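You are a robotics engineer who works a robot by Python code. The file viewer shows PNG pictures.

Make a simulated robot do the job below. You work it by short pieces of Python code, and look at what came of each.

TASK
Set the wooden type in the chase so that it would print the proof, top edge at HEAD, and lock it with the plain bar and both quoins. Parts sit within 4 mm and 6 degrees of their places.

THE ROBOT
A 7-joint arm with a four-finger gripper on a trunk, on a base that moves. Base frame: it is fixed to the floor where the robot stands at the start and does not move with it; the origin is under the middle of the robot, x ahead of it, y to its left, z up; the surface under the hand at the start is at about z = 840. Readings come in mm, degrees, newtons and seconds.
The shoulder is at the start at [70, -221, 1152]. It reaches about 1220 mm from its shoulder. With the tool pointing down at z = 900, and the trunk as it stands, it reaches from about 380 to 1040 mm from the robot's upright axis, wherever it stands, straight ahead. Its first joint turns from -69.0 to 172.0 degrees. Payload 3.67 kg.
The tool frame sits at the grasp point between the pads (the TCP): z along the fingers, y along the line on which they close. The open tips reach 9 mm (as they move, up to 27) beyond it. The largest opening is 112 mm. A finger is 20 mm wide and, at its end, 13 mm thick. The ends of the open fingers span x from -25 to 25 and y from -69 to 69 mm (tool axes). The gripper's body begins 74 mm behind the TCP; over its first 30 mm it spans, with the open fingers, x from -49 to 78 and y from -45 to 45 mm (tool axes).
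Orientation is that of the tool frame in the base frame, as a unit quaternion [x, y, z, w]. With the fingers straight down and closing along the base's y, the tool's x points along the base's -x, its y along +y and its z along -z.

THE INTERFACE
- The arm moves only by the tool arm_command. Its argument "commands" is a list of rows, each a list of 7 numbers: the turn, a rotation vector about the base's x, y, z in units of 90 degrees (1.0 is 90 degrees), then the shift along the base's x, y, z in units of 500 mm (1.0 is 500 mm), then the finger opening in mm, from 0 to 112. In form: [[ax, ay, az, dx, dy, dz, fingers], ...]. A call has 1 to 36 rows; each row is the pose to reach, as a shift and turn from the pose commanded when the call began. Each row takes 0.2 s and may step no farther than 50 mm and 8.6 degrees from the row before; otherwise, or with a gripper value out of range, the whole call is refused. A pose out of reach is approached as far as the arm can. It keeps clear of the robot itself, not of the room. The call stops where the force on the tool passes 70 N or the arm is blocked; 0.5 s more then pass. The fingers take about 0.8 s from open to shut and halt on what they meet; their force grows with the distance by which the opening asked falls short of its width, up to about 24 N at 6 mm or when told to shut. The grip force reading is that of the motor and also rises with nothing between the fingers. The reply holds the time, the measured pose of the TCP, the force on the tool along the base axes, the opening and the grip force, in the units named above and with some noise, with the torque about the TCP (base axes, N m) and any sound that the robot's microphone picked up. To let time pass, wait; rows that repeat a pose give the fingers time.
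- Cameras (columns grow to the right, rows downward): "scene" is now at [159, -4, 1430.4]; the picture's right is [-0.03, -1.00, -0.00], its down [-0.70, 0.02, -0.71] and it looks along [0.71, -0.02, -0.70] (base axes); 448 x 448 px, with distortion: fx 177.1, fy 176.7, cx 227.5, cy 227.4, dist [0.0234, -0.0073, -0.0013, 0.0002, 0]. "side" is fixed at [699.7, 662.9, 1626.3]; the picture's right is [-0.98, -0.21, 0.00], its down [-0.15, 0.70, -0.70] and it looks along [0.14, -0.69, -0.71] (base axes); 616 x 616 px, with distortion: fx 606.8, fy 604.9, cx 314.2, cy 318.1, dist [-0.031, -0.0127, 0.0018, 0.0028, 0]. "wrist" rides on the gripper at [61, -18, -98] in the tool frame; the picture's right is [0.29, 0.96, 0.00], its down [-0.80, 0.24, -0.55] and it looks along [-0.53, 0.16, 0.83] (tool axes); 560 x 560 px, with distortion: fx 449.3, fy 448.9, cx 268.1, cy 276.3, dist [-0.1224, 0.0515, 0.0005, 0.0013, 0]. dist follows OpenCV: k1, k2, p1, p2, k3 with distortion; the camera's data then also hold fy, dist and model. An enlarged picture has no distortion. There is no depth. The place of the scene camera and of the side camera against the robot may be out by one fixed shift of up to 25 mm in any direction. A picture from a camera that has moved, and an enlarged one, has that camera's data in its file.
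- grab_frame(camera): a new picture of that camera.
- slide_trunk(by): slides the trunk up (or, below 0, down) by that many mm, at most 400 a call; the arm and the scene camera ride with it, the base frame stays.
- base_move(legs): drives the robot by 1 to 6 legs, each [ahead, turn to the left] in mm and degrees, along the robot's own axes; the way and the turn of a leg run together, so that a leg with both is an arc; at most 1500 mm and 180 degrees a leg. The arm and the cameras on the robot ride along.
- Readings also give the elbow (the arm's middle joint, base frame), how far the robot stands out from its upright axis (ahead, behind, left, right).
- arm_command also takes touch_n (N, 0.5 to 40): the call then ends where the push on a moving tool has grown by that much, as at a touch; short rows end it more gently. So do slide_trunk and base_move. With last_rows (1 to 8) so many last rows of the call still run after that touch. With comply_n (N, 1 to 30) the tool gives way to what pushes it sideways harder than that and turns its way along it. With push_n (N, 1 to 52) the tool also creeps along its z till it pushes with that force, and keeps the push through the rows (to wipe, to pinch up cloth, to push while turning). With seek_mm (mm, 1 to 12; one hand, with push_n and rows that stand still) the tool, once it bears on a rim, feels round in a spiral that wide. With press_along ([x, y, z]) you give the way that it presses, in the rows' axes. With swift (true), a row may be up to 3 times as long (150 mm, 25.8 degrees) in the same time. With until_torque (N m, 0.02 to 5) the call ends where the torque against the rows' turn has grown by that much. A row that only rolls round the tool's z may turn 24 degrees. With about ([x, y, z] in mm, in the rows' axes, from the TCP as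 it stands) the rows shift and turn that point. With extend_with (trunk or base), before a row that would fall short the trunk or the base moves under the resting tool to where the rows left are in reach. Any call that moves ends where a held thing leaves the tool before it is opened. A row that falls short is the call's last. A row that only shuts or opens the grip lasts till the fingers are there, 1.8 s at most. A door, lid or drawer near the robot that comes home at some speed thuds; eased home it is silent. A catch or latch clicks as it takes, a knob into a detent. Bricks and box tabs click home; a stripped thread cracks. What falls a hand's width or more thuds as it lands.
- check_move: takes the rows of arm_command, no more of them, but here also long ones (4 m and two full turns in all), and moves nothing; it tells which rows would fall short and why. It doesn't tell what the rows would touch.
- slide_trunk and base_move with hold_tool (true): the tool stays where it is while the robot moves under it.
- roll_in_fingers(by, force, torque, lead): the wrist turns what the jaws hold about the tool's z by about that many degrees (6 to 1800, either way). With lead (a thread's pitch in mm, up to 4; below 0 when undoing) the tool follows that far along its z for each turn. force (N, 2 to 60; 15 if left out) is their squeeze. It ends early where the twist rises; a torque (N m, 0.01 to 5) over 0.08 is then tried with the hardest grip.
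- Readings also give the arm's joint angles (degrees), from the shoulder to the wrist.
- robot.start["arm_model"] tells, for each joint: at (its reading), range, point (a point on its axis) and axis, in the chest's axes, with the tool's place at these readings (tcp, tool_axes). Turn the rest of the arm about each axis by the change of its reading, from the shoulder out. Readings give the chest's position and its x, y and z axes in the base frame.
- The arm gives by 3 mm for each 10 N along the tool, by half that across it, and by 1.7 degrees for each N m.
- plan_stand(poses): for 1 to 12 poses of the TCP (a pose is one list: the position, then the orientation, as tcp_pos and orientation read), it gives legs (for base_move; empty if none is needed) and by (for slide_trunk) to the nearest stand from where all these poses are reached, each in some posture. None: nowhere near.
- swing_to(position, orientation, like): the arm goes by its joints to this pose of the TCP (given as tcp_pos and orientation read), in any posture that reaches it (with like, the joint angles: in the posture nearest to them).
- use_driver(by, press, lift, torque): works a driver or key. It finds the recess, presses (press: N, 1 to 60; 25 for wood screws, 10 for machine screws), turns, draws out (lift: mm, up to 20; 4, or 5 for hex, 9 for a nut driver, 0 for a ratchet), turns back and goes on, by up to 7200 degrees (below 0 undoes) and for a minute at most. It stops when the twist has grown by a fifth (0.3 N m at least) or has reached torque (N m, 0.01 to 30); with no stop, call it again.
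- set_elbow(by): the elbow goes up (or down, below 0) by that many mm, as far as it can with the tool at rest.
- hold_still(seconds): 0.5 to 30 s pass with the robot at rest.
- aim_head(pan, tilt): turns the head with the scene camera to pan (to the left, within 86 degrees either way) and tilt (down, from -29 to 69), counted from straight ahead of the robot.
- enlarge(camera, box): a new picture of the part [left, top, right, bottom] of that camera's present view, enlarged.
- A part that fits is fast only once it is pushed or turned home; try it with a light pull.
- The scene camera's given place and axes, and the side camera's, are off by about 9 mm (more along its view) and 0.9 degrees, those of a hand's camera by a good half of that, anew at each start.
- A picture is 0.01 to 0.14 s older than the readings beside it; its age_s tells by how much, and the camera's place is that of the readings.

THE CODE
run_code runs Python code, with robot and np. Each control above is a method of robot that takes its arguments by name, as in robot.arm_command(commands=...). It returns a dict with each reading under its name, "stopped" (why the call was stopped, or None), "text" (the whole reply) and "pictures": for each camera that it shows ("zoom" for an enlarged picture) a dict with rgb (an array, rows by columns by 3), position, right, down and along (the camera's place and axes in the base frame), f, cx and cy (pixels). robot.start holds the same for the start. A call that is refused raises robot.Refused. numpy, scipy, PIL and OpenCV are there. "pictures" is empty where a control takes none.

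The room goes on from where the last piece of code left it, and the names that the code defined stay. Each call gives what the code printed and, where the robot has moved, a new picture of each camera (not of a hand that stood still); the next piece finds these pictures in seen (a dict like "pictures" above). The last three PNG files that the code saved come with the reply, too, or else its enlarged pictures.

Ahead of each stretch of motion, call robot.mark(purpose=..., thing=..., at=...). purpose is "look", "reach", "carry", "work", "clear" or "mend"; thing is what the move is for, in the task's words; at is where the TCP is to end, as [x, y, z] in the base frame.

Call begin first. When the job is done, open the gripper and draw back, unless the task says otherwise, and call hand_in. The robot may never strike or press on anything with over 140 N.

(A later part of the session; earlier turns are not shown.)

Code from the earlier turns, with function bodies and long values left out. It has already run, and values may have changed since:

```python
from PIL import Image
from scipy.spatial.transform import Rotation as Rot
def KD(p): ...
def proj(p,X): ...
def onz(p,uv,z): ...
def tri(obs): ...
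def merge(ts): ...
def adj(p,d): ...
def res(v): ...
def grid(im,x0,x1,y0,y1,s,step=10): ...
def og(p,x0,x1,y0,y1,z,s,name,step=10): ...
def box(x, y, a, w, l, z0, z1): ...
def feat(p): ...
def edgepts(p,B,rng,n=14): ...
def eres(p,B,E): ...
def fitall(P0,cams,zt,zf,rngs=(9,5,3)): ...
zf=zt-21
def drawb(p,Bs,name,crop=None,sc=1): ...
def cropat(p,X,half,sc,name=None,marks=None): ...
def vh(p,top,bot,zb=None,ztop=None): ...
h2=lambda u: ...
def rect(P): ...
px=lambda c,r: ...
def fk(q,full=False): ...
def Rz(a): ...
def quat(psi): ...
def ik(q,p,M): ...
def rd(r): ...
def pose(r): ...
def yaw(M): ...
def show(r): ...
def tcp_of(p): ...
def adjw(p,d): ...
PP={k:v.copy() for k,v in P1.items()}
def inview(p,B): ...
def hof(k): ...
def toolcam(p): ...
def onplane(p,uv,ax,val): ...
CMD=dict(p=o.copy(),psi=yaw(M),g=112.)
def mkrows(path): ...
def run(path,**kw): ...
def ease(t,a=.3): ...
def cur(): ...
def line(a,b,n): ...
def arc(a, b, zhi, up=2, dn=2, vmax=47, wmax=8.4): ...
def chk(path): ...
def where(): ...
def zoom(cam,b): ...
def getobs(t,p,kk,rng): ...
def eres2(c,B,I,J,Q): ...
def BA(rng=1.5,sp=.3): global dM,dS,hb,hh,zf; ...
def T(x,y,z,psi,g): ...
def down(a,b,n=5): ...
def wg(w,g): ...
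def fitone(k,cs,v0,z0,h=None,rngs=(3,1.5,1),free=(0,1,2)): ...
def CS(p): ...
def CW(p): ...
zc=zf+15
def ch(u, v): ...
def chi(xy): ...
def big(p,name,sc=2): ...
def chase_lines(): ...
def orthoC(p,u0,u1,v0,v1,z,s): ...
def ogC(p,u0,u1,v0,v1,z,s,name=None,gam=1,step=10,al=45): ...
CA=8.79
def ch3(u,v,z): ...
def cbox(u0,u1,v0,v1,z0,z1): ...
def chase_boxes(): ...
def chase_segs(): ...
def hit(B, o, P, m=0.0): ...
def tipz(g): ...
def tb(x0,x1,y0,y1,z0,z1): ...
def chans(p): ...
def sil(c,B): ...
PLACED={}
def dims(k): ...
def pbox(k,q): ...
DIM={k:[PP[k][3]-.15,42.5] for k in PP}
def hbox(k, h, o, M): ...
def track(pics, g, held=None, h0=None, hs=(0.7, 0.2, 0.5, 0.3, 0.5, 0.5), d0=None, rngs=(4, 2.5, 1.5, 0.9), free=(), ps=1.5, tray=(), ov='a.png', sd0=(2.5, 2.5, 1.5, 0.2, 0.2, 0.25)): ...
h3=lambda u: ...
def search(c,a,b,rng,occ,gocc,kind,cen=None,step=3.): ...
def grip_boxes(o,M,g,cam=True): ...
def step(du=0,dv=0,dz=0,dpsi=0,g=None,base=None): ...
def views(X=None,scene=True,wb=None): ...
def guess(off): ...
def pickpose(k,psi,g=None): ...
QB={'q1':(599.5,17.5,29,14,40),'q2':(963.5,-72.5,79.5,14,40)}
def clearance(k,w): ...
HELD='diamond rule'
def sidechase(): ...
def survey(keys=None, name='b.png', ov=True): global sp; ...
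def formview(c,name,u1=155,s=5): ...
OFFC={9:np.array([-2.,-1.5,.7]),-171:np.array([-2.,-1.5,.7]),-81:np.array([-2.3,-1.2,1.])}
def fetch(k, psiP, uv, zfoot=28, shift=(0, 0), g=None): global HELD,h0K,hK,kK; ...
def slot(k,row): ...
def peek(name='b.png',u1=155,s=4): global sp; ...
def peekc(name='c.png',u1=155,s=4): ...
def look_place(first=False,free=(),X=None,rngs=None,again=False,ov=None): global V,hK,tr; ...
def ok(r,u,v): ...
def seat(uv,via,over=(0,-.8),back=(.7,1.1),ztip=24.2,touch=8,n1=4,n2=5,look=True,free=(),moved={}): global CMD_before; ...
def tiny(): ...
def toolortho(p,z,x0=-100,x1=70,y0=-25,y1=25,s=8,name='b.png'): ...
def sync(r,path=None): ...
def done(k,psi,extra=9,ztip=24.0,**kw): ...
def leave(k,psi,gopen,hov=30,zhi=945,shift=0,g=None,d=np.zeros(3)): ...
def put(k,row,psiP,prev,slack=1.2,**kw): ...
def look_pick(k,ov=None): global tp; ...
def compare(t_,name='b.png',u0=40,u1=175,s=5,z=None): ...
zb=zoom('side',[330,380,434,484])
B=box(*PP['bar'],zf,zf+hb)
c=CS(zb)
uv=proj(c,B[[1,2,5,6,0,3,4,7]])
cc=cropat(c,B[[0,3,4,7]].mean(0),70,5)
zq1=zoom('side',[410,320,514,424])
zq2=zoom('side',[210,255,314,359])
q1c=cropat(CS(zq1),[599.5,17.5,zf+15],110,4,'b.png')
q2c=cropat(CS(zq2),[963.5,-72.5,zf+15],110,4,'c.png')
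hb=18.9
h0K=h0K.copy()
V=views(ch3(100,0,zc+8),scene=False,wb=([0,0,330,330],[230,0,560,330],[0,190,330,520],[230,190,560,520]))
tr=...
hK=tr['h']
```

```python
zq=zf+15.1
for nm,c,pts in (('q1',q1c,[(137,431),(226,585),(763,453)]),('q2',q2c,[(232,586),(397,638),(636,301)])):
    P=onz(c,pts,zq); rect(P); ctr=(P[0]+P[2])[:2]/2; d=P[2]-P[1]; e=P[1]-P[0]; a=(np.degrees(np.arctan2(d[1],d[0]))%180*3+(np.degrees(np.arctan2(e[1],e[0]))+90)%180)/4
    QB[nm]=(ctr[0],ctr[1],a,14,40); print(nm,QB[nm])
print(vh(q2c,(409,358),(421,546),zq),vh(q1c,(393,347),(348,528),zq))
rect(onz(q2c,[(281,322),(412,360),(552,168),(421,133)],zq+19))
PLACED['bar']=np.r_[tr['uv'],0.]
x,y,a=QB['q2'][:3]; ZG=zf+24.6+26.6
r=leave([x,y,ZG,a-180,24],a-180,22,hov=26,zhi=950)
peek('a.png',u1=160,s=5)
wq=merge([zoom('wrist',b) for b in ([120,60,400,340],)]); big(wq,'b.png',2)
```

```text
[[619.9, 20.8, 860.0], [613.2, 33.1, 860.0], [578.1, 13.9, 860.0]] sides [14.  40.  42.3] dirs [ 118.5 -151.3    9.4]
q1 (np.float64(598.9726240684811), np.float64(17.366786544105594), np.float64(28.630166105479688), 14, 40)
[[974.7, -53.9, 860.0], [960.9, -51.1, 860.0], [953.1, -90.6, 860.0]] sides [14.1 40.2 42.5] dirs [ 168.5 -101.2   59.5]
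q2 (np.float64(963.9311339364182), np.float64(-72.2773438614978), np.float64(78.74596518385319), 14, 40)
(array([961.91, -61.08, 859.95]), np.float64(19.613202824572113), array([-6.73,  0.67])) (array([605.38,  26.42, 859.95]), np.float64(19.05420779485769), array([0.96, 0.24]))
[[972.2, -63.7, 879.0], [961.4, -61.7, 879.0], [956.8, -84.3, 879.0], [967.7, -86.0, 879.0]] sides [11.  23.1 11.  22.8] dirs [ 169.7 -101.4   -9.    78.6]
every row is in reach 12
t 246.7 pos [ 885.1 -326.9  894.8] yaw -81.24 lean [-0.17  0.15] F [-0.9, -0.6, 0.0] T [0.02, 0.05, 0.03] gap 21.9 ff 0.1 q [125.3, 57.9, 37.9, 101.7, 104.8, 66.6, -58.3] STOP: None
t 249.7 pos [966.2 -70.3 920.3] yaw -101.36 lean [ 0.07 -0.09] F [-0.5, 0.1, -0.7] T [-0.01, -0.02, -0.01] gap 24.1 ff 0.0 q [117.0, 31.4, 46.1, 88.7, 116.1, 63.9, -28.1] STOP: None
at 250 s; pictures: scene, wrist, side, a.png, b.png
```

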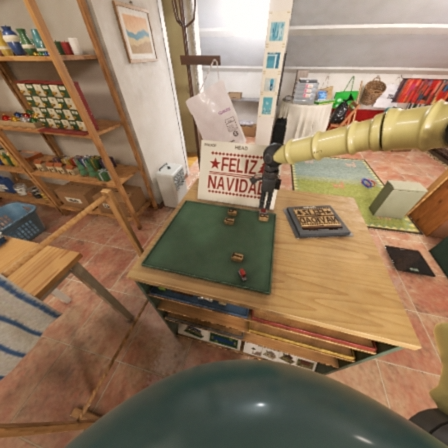

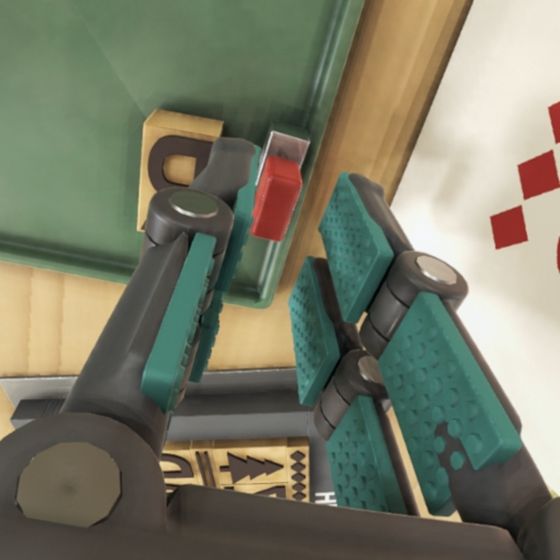

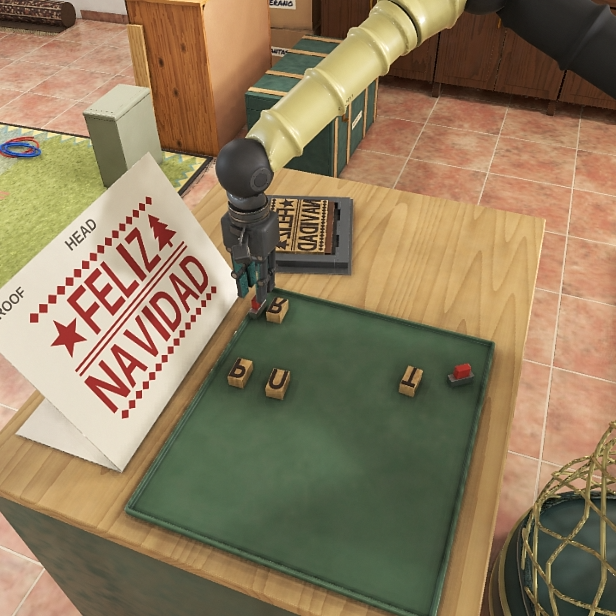

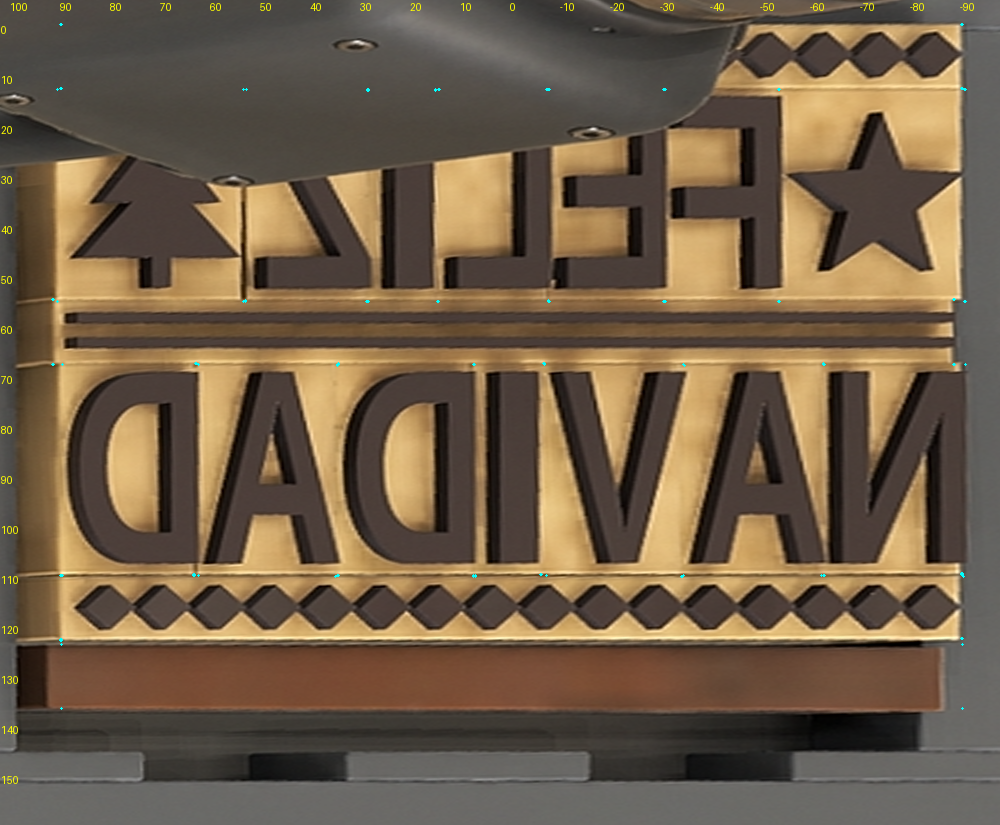

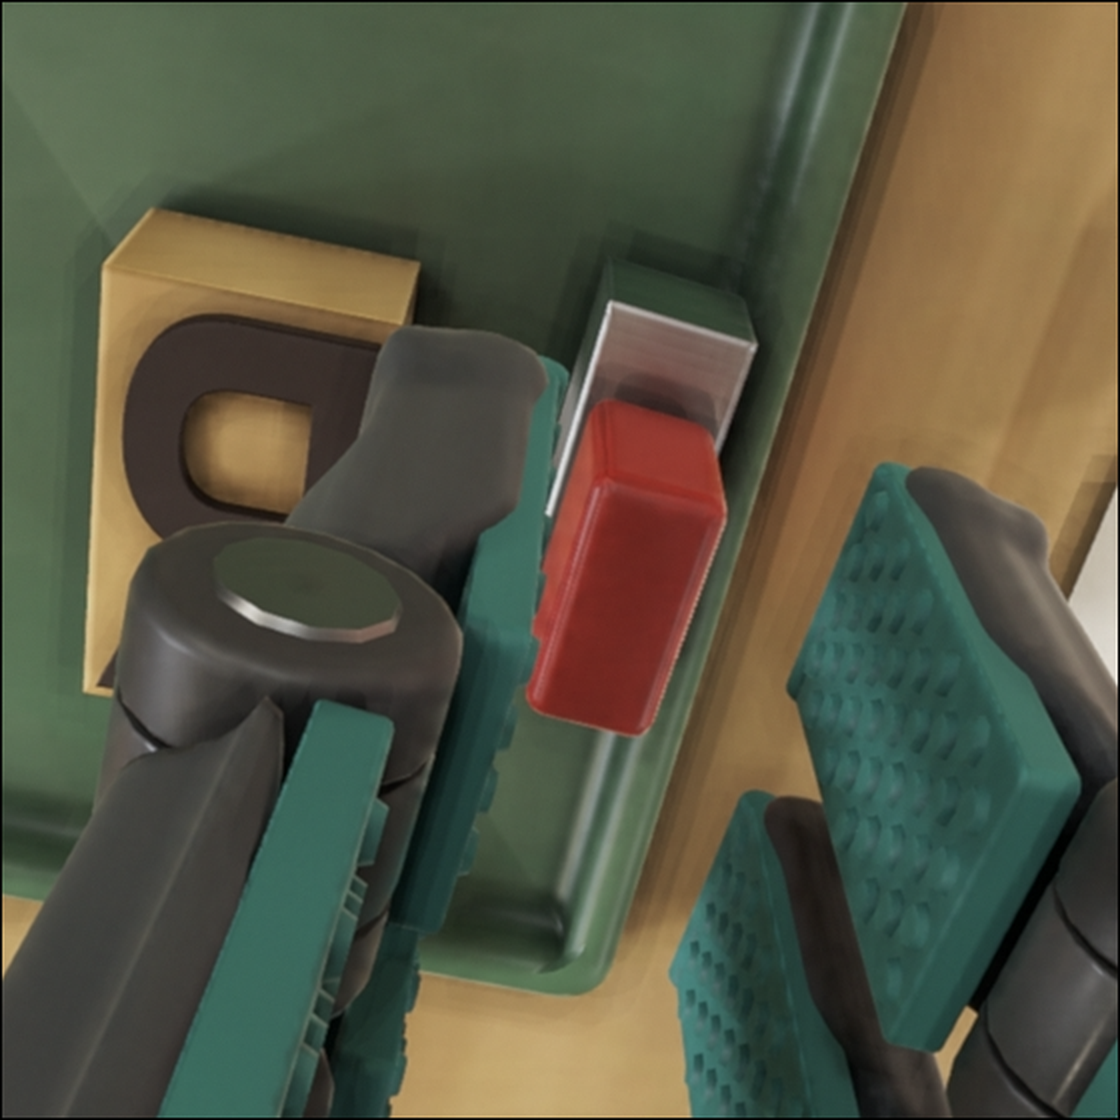

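```python
PLACED['bar']=np.array([130.4,0.,0.])
PP['R'][4]=42.4
sv_=dict(PLACED); PLACED.clear()
tp=track([('w',wq)],24,tray=['R'],d0=guess(np.array([-.5,-1,-1]))([('w',wq)]),rngs=(4,2.5,1.5,.8),ov=None); PLACED.update(sv_)
x,y,a=QB['q2'][:3]; Bq=box(x,y,a,14,40.1,zf,zq); print(Bq[:4]); print(onz(tp['cs'][0],h2([(609,301),(756,345)]),zq))
print(onz(tp['cs'][0],h2([(596,478),(728,512),(648,742),(524,708)]),zq+19.2).mean(0))
```

```text
hand err [-0.74 -2.04  0.27  0.    0.02  0.05] sd [0.42 0.46 1.42 0.2  0.19 0.19] | res [('w', 34, 0.04)]
tool uv [ 11.72 241.23] z 920.86 yaw -101.43 off [-0.46 -1.25 -1.2 ]
[[960.98 -51.25 859.95]
 [974.71 -53.98 859.95]
 [966.88 -93.31 859.95]
 [953.15 -90.58 859.95]]
[[960.72 -50.59 859.95]
 [974.61 -53.36 859.95]]
[963.82 -72.49 879.15]
at 250 s; pictures: none, as the robot has not moved
```

```python
def fetchq(nm,off,uv,zfoot=24):
    global HELD
    x,y,a=QB[nm][:3]; HELD='quoin'
    t=np.r_[np.array([x,y,ZG+.4])-off,CMD['psi']+((a-yaw(tp['M'])+90)%180-90),22]
    c=np.r_[ch(*uv),ZG+zfoot]-OFFC[-81]; dest=np.r_[c,CA-90,0]
    p1=down(cur(),t,4)+[wg(t,0)]; p2=arc(wg(t,0),dest,950,up=2,dn=1)
    txt=robot.check_move(commands=mkrows(p1+p2))['text']; print(txt,len(p2))
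    if 'every row' not in txt: return
    robot.mark(purpose='reach',thing='quoin',at=[float(x),float(y),float(ZG)]); r=run(p1)
    if r['stopped'] or abs(r['finger_gap']-11)>2.5: print('GRIP?'); return r
    robot.mark(purpose='carry',thing='quoin',at=[*map(float,ch(143.5,uv[1])),float(ZG)]); return run(p2)
r=fetchq('q2',tp['off'],(146.5,-45))
V=views(ch3(135,-30,zc+8),scene=False,wb=([0,0,330,330],[230,0,560,330],[0,190,330,520],[230,190,560,520]))
tr=track(V[:1],11,d0=guess(OFFC[-81])(V),rngs=(2.5,2,1.2,.8),ov='a.png',sd0=(2.5,2.5,1.5,.15,.15,.25))
wq=zoom('wrist',[200,60,380,240]); big(wq,'b.png',2); sq=cropat(CS(V[1][1]),ch3(143,-45,zf+28),130,4,'c.png')
```

```text
every row is in reach 13
t 251.5 pos [965.8 -68.5 897.2] yaw -101.36 lean [ 0.07 -0.09] F [0.3, 0.1, 0.3] T [-0.01, 0.01, 0.01] gap 12.7 ff 24.0 q [115.4, 31.0, 45.8, 88.4, 115.3, 62.5, -27.8] STOP: None
t 254.6 pos [ 877.2 -374.4  919. ] yaw -81.33 lean [-0.17  0.15] F [0.2, 0.3, -0.2] T [-0.02, 0.0, 0.02] gap 12.7 ff 23.8 q [128.9, 62.9, 37.5, 101.4, 103.9, 70.9, -62.1] STOP: None
hand err [-0.86 -1.36 -0.15 -0.03 -0.02  0.16] sd [0.13 0.21 0.36 0.14 0.12 0.06] | res [('w', 48, 0.05)]
tool uv [145.23 -46.07] z 920.48 yaw -81.10 off [ 0.02 -1.57  0.12]
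at 255 s; pictures: scene, wrist, side, a.png, b.png, c.png
```

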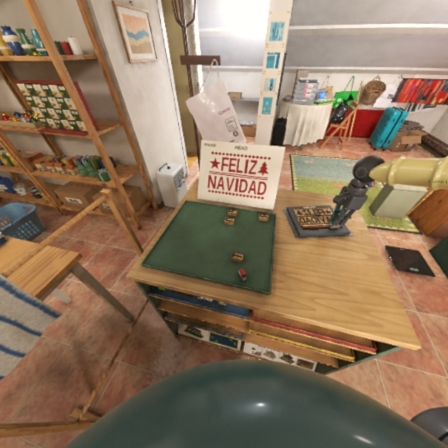

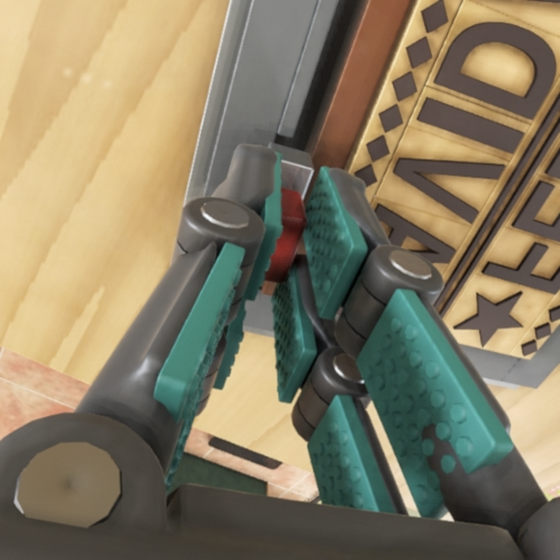

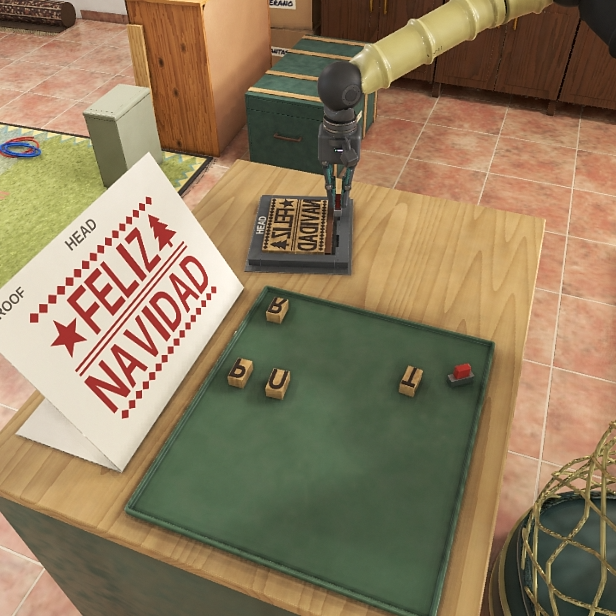

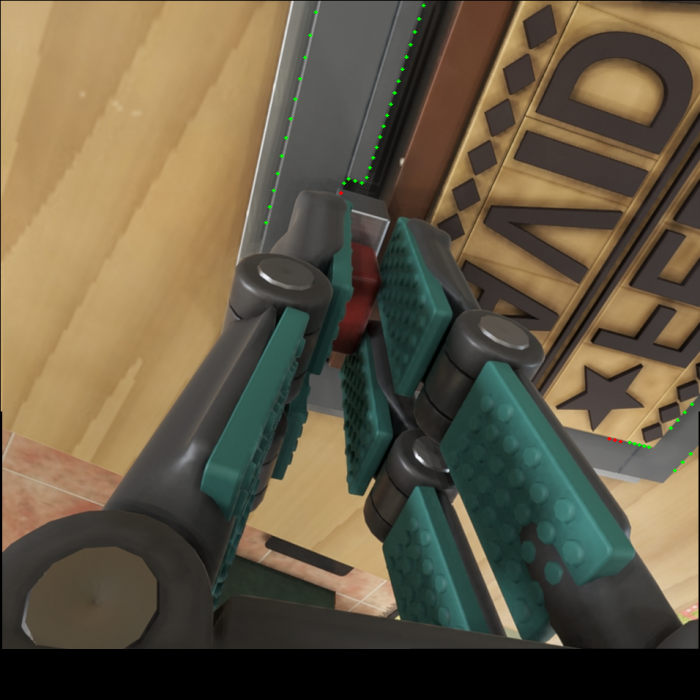

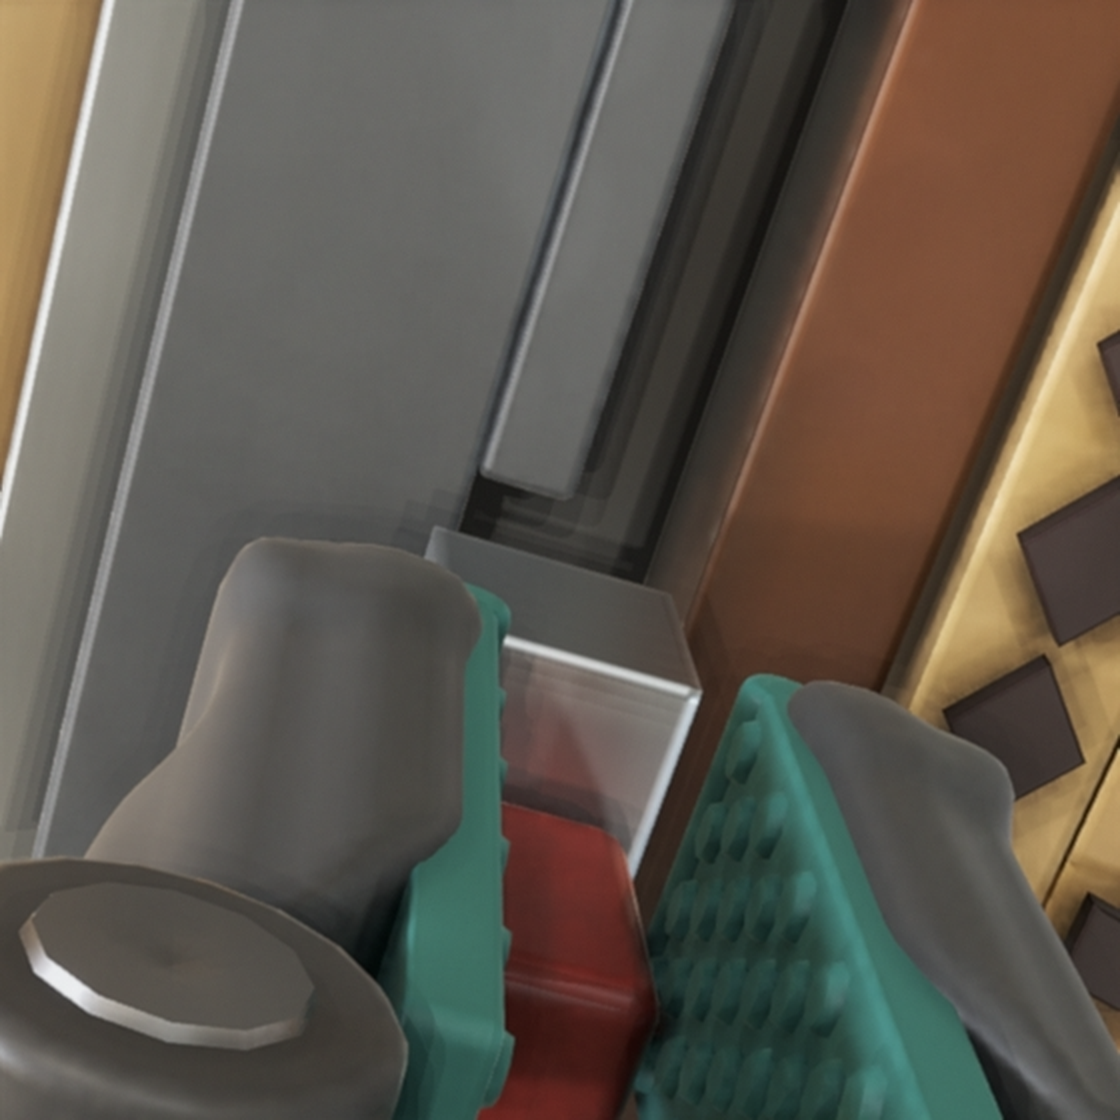

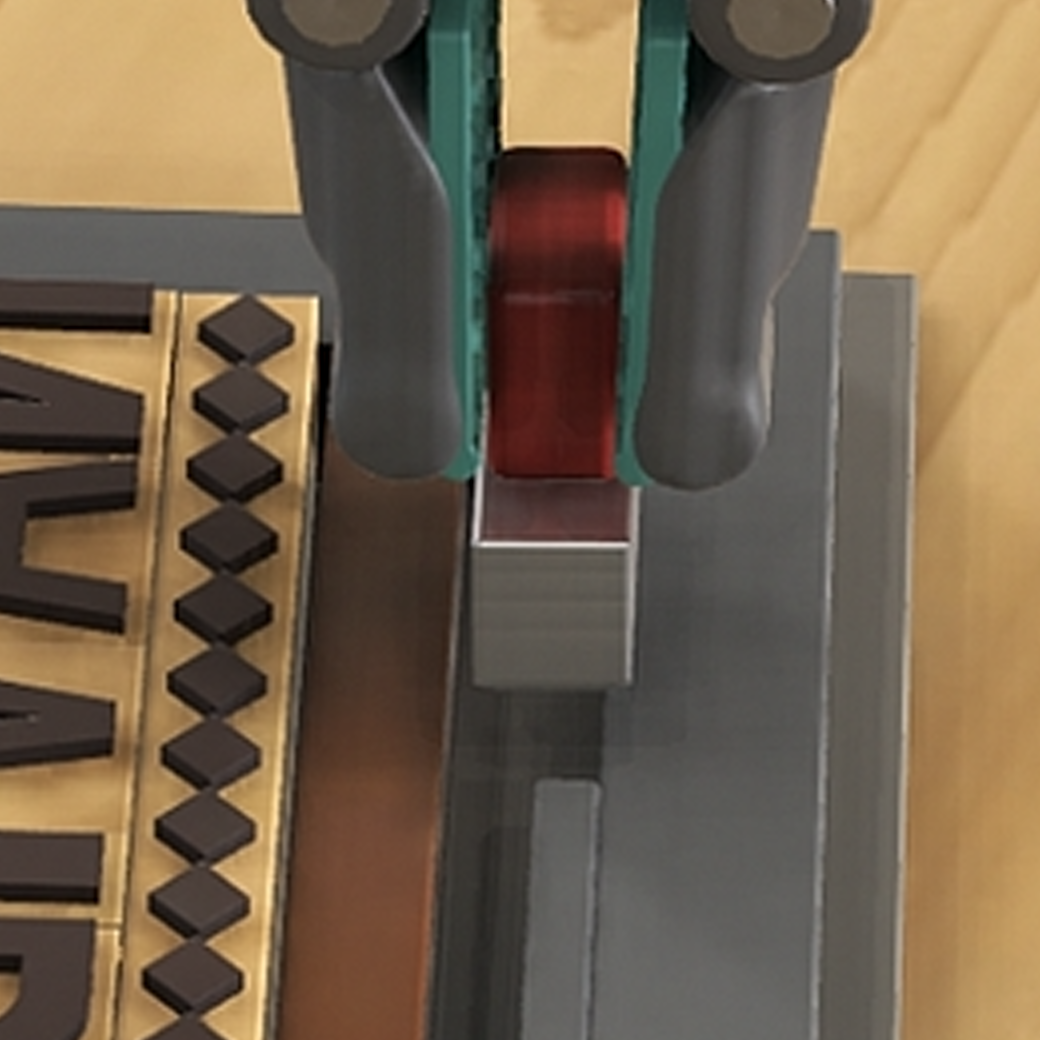

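```python
def wcam(p,t_):
    o0,M0=tcp_of(p); Rd=Rot.from_rotvec(np.radians(t_['v'][3:6])).as_matrix(); c=CW(p); c['position']=o0+t_['v'][:3]+Rd@(c['position']-o0)
    for k in('right','down','along'): c[k]=Rd@c[k]
    return c
def tri2(cw,cs,pairs):
    out={}
    for n,(a,b) in pairs.items():
        X,e=tri([(cw,h2(a)),(cs,b)]); out[n]=np.r_[chi(X),X[2]-zf]; print(n,out[n],'miss %.2f'%(2*e[0]),'tool',tr['M'].T@(X-tr['o']))
    return out
Q=tri2(wcam(wq,tr),sq,dict(q_foot=((434,526),(631,686)),q_head=((668,594),(473,686)),q_headtop=((700,692),(473,543)),lug_foot=((481,474),(601,782)),lug_head=((572,500),(535,780))))
```

```text
q_foot [153.42 -25.42  24.58] miss 0.29 tool [20.69 -7.96 51.06]
q_head [139.44 -25.44  24.03] miss 0.13 tool [20.64  6.02 51.56]
q_headtop [139.06 -25.36  39.42] miss 0.32 tool [20.72  6.34 36.17]
lug_foot [150.88 -24.53  14.74] miss 0.57 tool [21.58 -5.39 60.89]
lug_head [145.12 -24.43  14.79] miss 0.27 tool [21.67  0.37 60.82]
at 255 s; pictures: none, as the robot has not moved
```

```python
def lookq(v):
    global V,tr,wq,sq
    off=tr['off']
    V=views(ch3(135,v*.66,zc+8),scene=False,wb=([0,0,330,330],[230,0,560,330],[0,190,330,520],[230,190,560,520]))
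    tr=track(V[:1],12.7,d0=guess(off)(V),rngs=(2,1.2,.8),ov=None,sd0=(2.5,2.5,1.5,.15,.15,.25))
    wq=zoom('wrist',[200,60,380,240]); big(wq,'b.png',2); sq=cropat(CS(V[1][1]),ch3(143,v,zf+20),110,4,'c.png')
t1=step(-.8,.5,17-24.3); t2=step(143.3-145.6,0,0,base=t1); CMD_before=CMD['p'].copy(); path=line(cur(),t1,3)+line(t1,t2,3)
r=run(path,touch_n=4); sync(r,path); lookq(-45)
```

```text
t 256.2 pos [ 878.7 -372.8  912.6] yaw -81.33 lean [-0.17  0.15] F [-0.8, 0.5, 0.0] T [0.0, 0.02, 0.02] gap 12.7 ff 23.3 q [128.0, 62.4, 37.4, 101.2, 103.8, 70.0, -62.0] STOP: None
hand err [-1.61 -2.1   0.01  0.03  0.1   0.43] sd [0.13 0.21 0.35 0.14 0.12 0.06] | res [('w', 44, 0.06)]
tool uv [142.79 -44.93] z 912.02 yaw -80.92 off [-0.73 -1.04 -1.03]
at 256 s; pictures: scene, wrist, side, b.png, c.png
```

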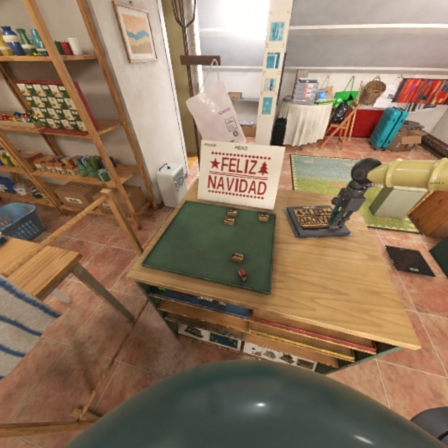

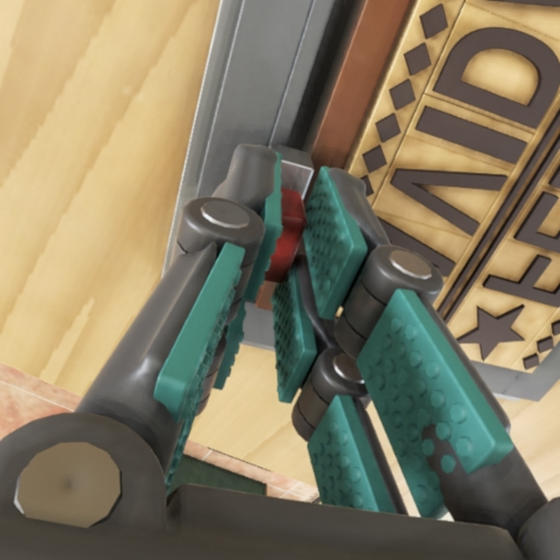

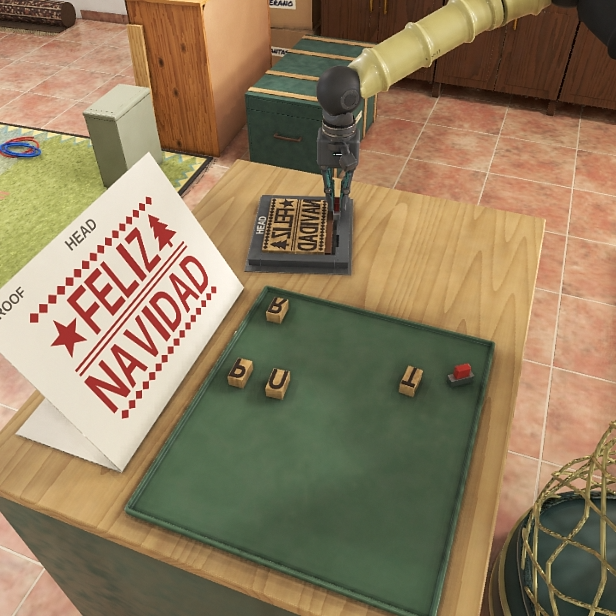

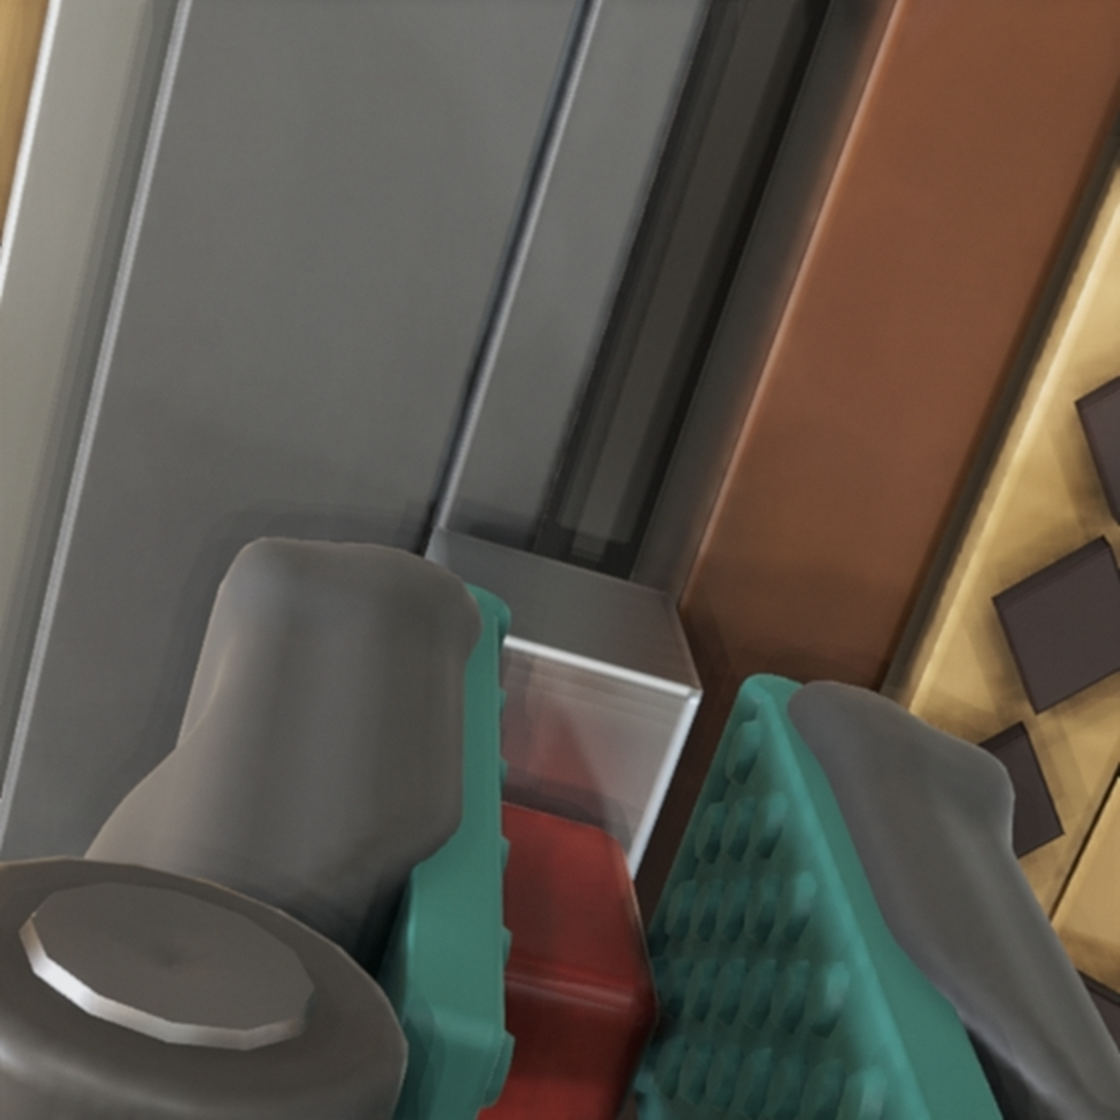

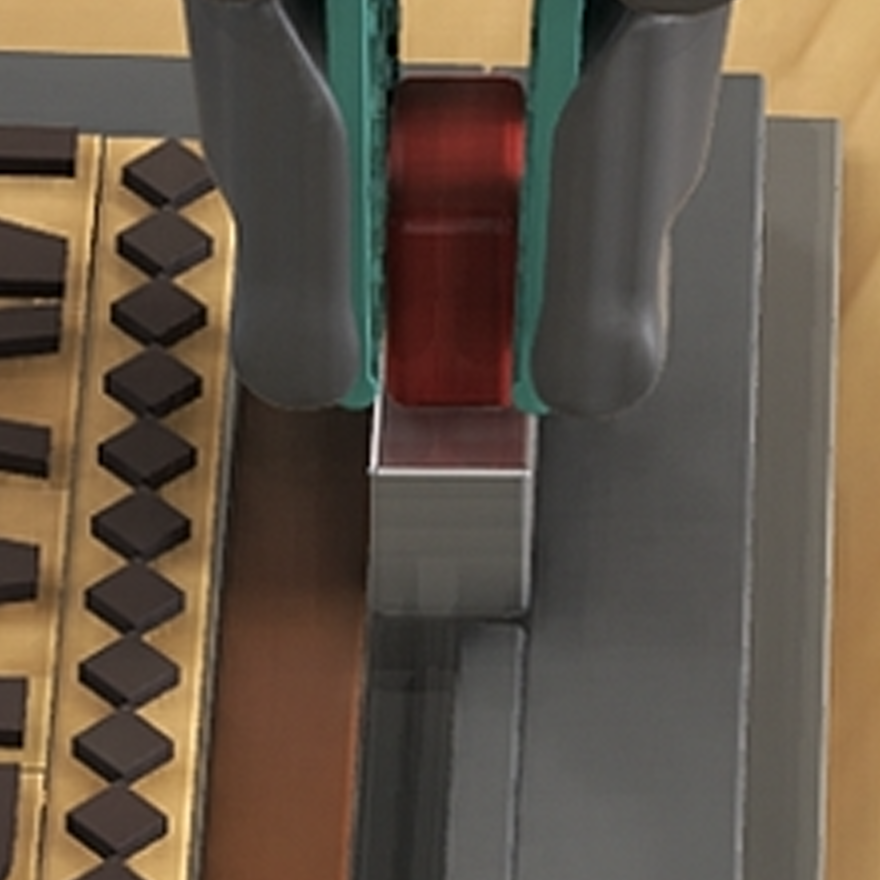

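```python
t1=step(-.7,-.7,0); r=run([t1,t1]); lookq(-45)
Image.open('b.png').crop((300,380,800,780)).save('b.png'); Image.open('c.png').crop((200,400,700,800)).save('c.png')
```

```text
t 256.9 pos [ 879.3 -373.5  911.8] yaw -81.33 lean [-0.17  0.15] F [-0.8, -0.7, -0.9] T [-0.03, 0.03, -0.02] gap 12.7 ff 24.5 q [128.0, 62.5, 37.4, 101.1, 103.8, 69.9, -62.1] STOP: None
hand err [-2.85 -1.31 -0.12 -0.   -0.    0.13] sd [0.13 0.2  0.35 0.14 0.12 0.06] | res [('w', 42, 0.04)]
tool uv [142.47 -45.18] z 911.56 yaw -81.18 off [-1.17 -0.64 -1.5 ]
at 257 s; pictures: scene, wrist, side, b.png, c.png
```

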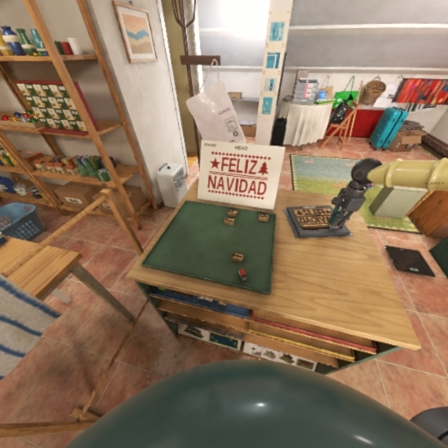

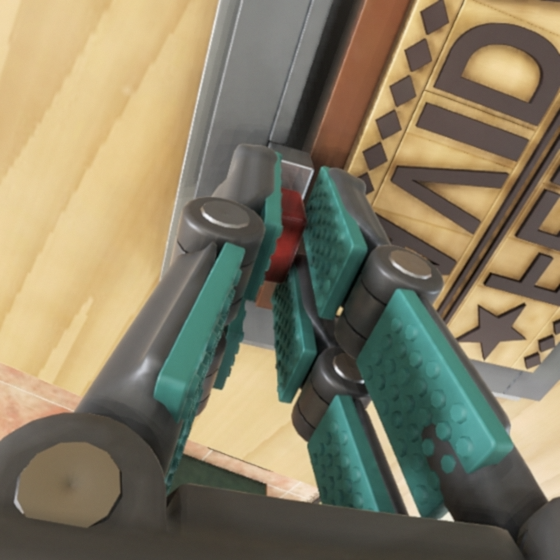

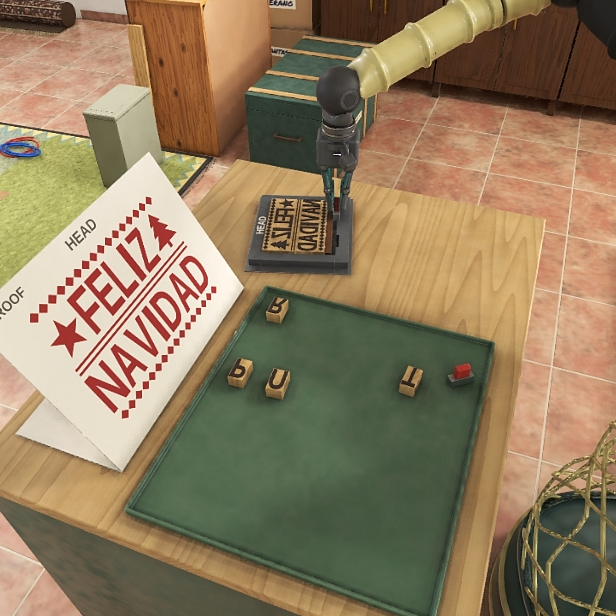

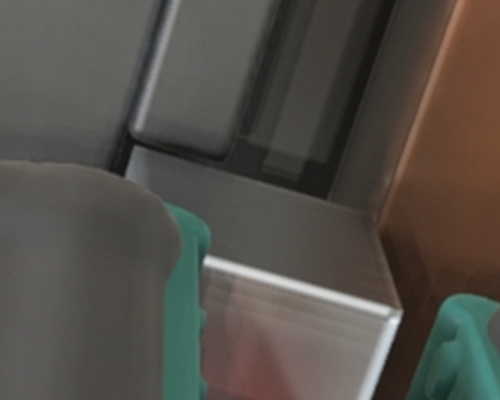

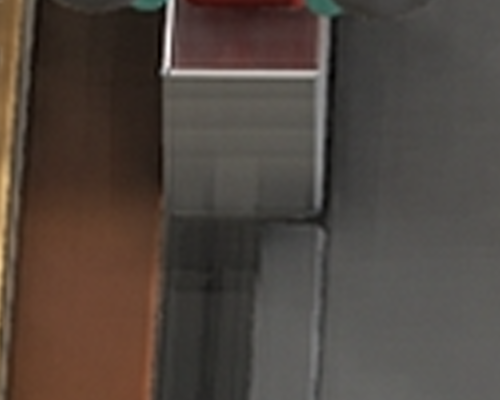

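```python
robot.mark(purpose='work',thing='quoin',at=[*map(float,ch(143.5,-45)),float(ZG)])
CMD_before=CMD['p'].copy(); path=[step(0,-.1*min(1,i/2),-z) for i,z in enumerate((1,2.2,4,6.5,9,11.5,13.5,15,16.2,17.2))]
r=run(path,touch_n=6); sync(r,path); lookq(-45); print(r['text'][-200:] if not r['stopped'] else ''); print('foot z',tr['o'][2]-zf-51.3)
Image.open('b.png').resize((700,700)).save('b.png'); Image.open('c.png').resize((660,660)).save('c.png')
```

```text
t 258.4 pos [ 881.1 -372.8  909.8] yaw -81.33 lean [-0.16 -0.01] F [0.1, -1.1, 0.5] T [-0.01, 0.0, 0.04] gap 12.0 ff 23.7 q [127.9, 62.3, 37.4, 101.0, 103.8, 69.9, -62.1] STOP: stopped in row 5: the force on the tool changed by as much as was asked; the commanded pose now lies on the row's line, as far along as the tool got
time: 258.4
tcp_pos: [881.1, -372.8, 909.8]
orientation: [0.652, 0.759, -0.001, -0.001]
contact_force: [0.1, -1.1, 0.5]
ft_torque: [-0.01, 0.0, 0.04]
finger_gap: 12.0
finger_force: 23.7
joint angles: [127.9, 62.3, 37.4, 101.0, 103.8, 69.9, -62.1]
elbow: [496.7, -615.0, 1292.0]
joints allow a turn about the tool's z of: [270.0, -110.0]
trunk travel left (down, up): [-601.0, 239.0]
robot x, y, heading: [107.3, 10.5, 8.4]
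stands out: [772.0, 280.0, 300.0, 767.0]
chest position: [108.0, 7.1, 1152.5]
chest axes: [[0.9896, 0.144, -0.0003], [-0.144, 0.9896, 0.0007], [0.0004, -0.0007, 1.0]]
head pan, tilt: [-1.9, 44.4]
stopped in row 5: the force on the tool changed by as much as was asked; the commanded pose now lies on the row's line, as far along as the tool got
command reset to [ 879.2  -375.96  910.98]
hand err [-2.33 -2.82  0.68  0.02  0.03  0.06] sd [0.13 0.33 0.79 0.15 0.13 0.16] | res [('w', 37, 0.09)]
tool uv [141.68 -45.53] z 910.24 yaw -81.25 off [-0.35 -0.83 -0.74]

foot z 14.09054198106476
at 258 s; pictures: scene, wrist, side, b.png, c.png
```

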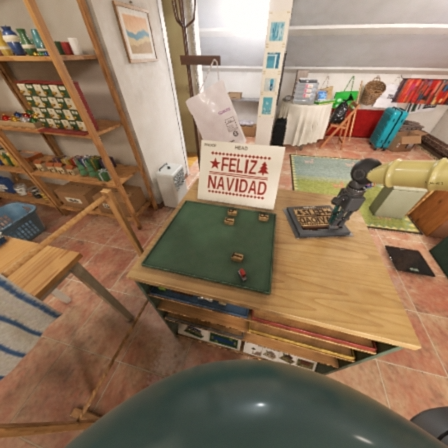

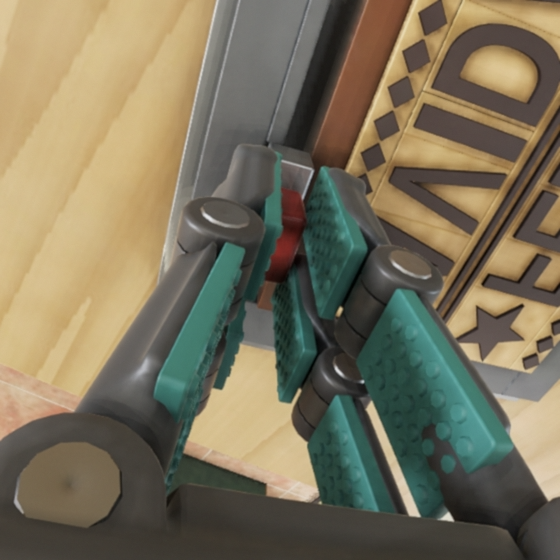

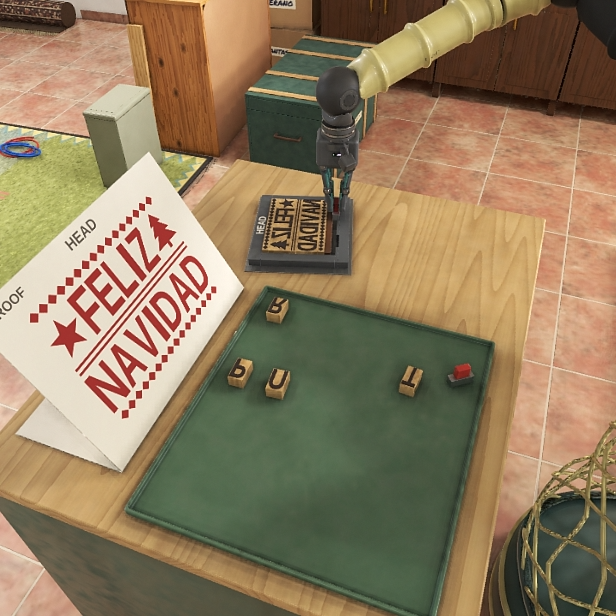

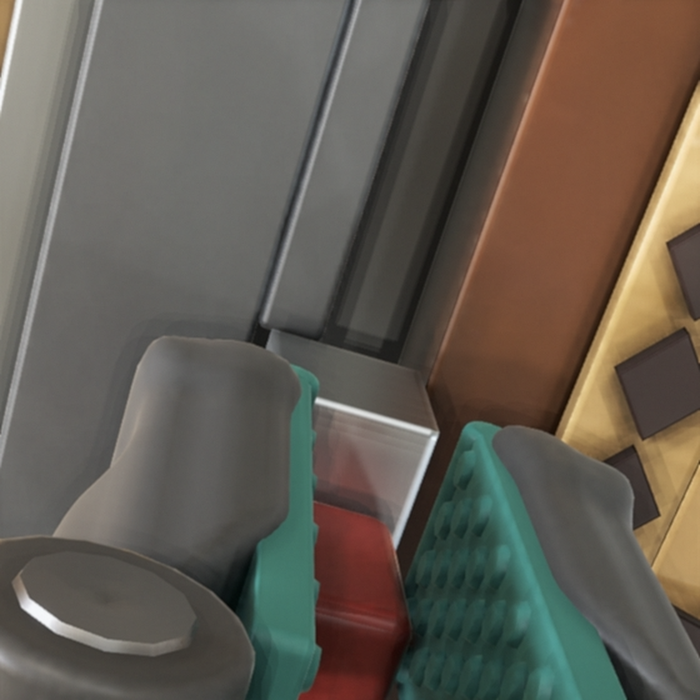

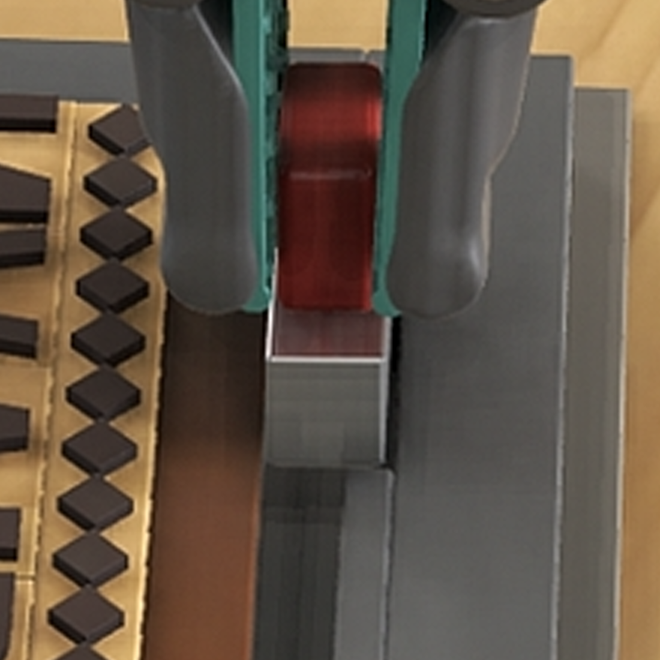

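```python
w=cur()
r=robot.arm_command(commands=[[0,0,0,0,0,0,0]]*6,push_n=9); print(r['text'])
lookq(-45); print('foot z',tr['o'][2]-zf-51.3)
Image.open('b.png').resize((700,700)).save('b.png'); Image.open('c.png').resize((660,660)).save('c.png')
```

```text
time: 260.0
tcp_pos: [880.5, -373.6, 897.3]
orientation: [0.652, 0.759, -0.001, -0.001]
contact_force: [-1.3, -1.6, 1.2]
mean force: [0.47, -1.86, 1.07]
ft_torque: [-0.06, 0.01, 0.02]
finger_gap: 12.0
finger_force: 24.0
joint angles: [126.8, 62.2, 37.1, 100.9, 103.4, 68.7, -62.0]
elbow: [498.3, -613.9, 1286.0]
joints allow a turn about the tool's z of: [270.0, -110.0]
trunk travel left (down, up): [-601.0, 239.0]
robot x, y, heading: [107.3, 10.5, 8.4]
stands out: [773.0, 280.0, 300.0, 766.0]
chest position: [107.8, 6.9, 1152.5]
chest axes: [[0.9896, 0.1439, -0.0001], [-0.1439, 0.9896, 0.0009], [0.0002, -0.0008, 1.0]]
head pan, tilt: [-1.9, 44.4]
hand err [-0.31 -1.01 12.64 -0.   -0.02  0.04] sd [0.22 0.23 0.5  0.15 0.14 0.21] | res [('w', 18, 0.06)]
tool uv [141.68 -44.54] z 910.62 yaw -81.33 off [-0.5   0.16 -0.36]
foot z 14.469375563505949
at 260 s; pictures: scene, wrist, side, b.png, c.png
```

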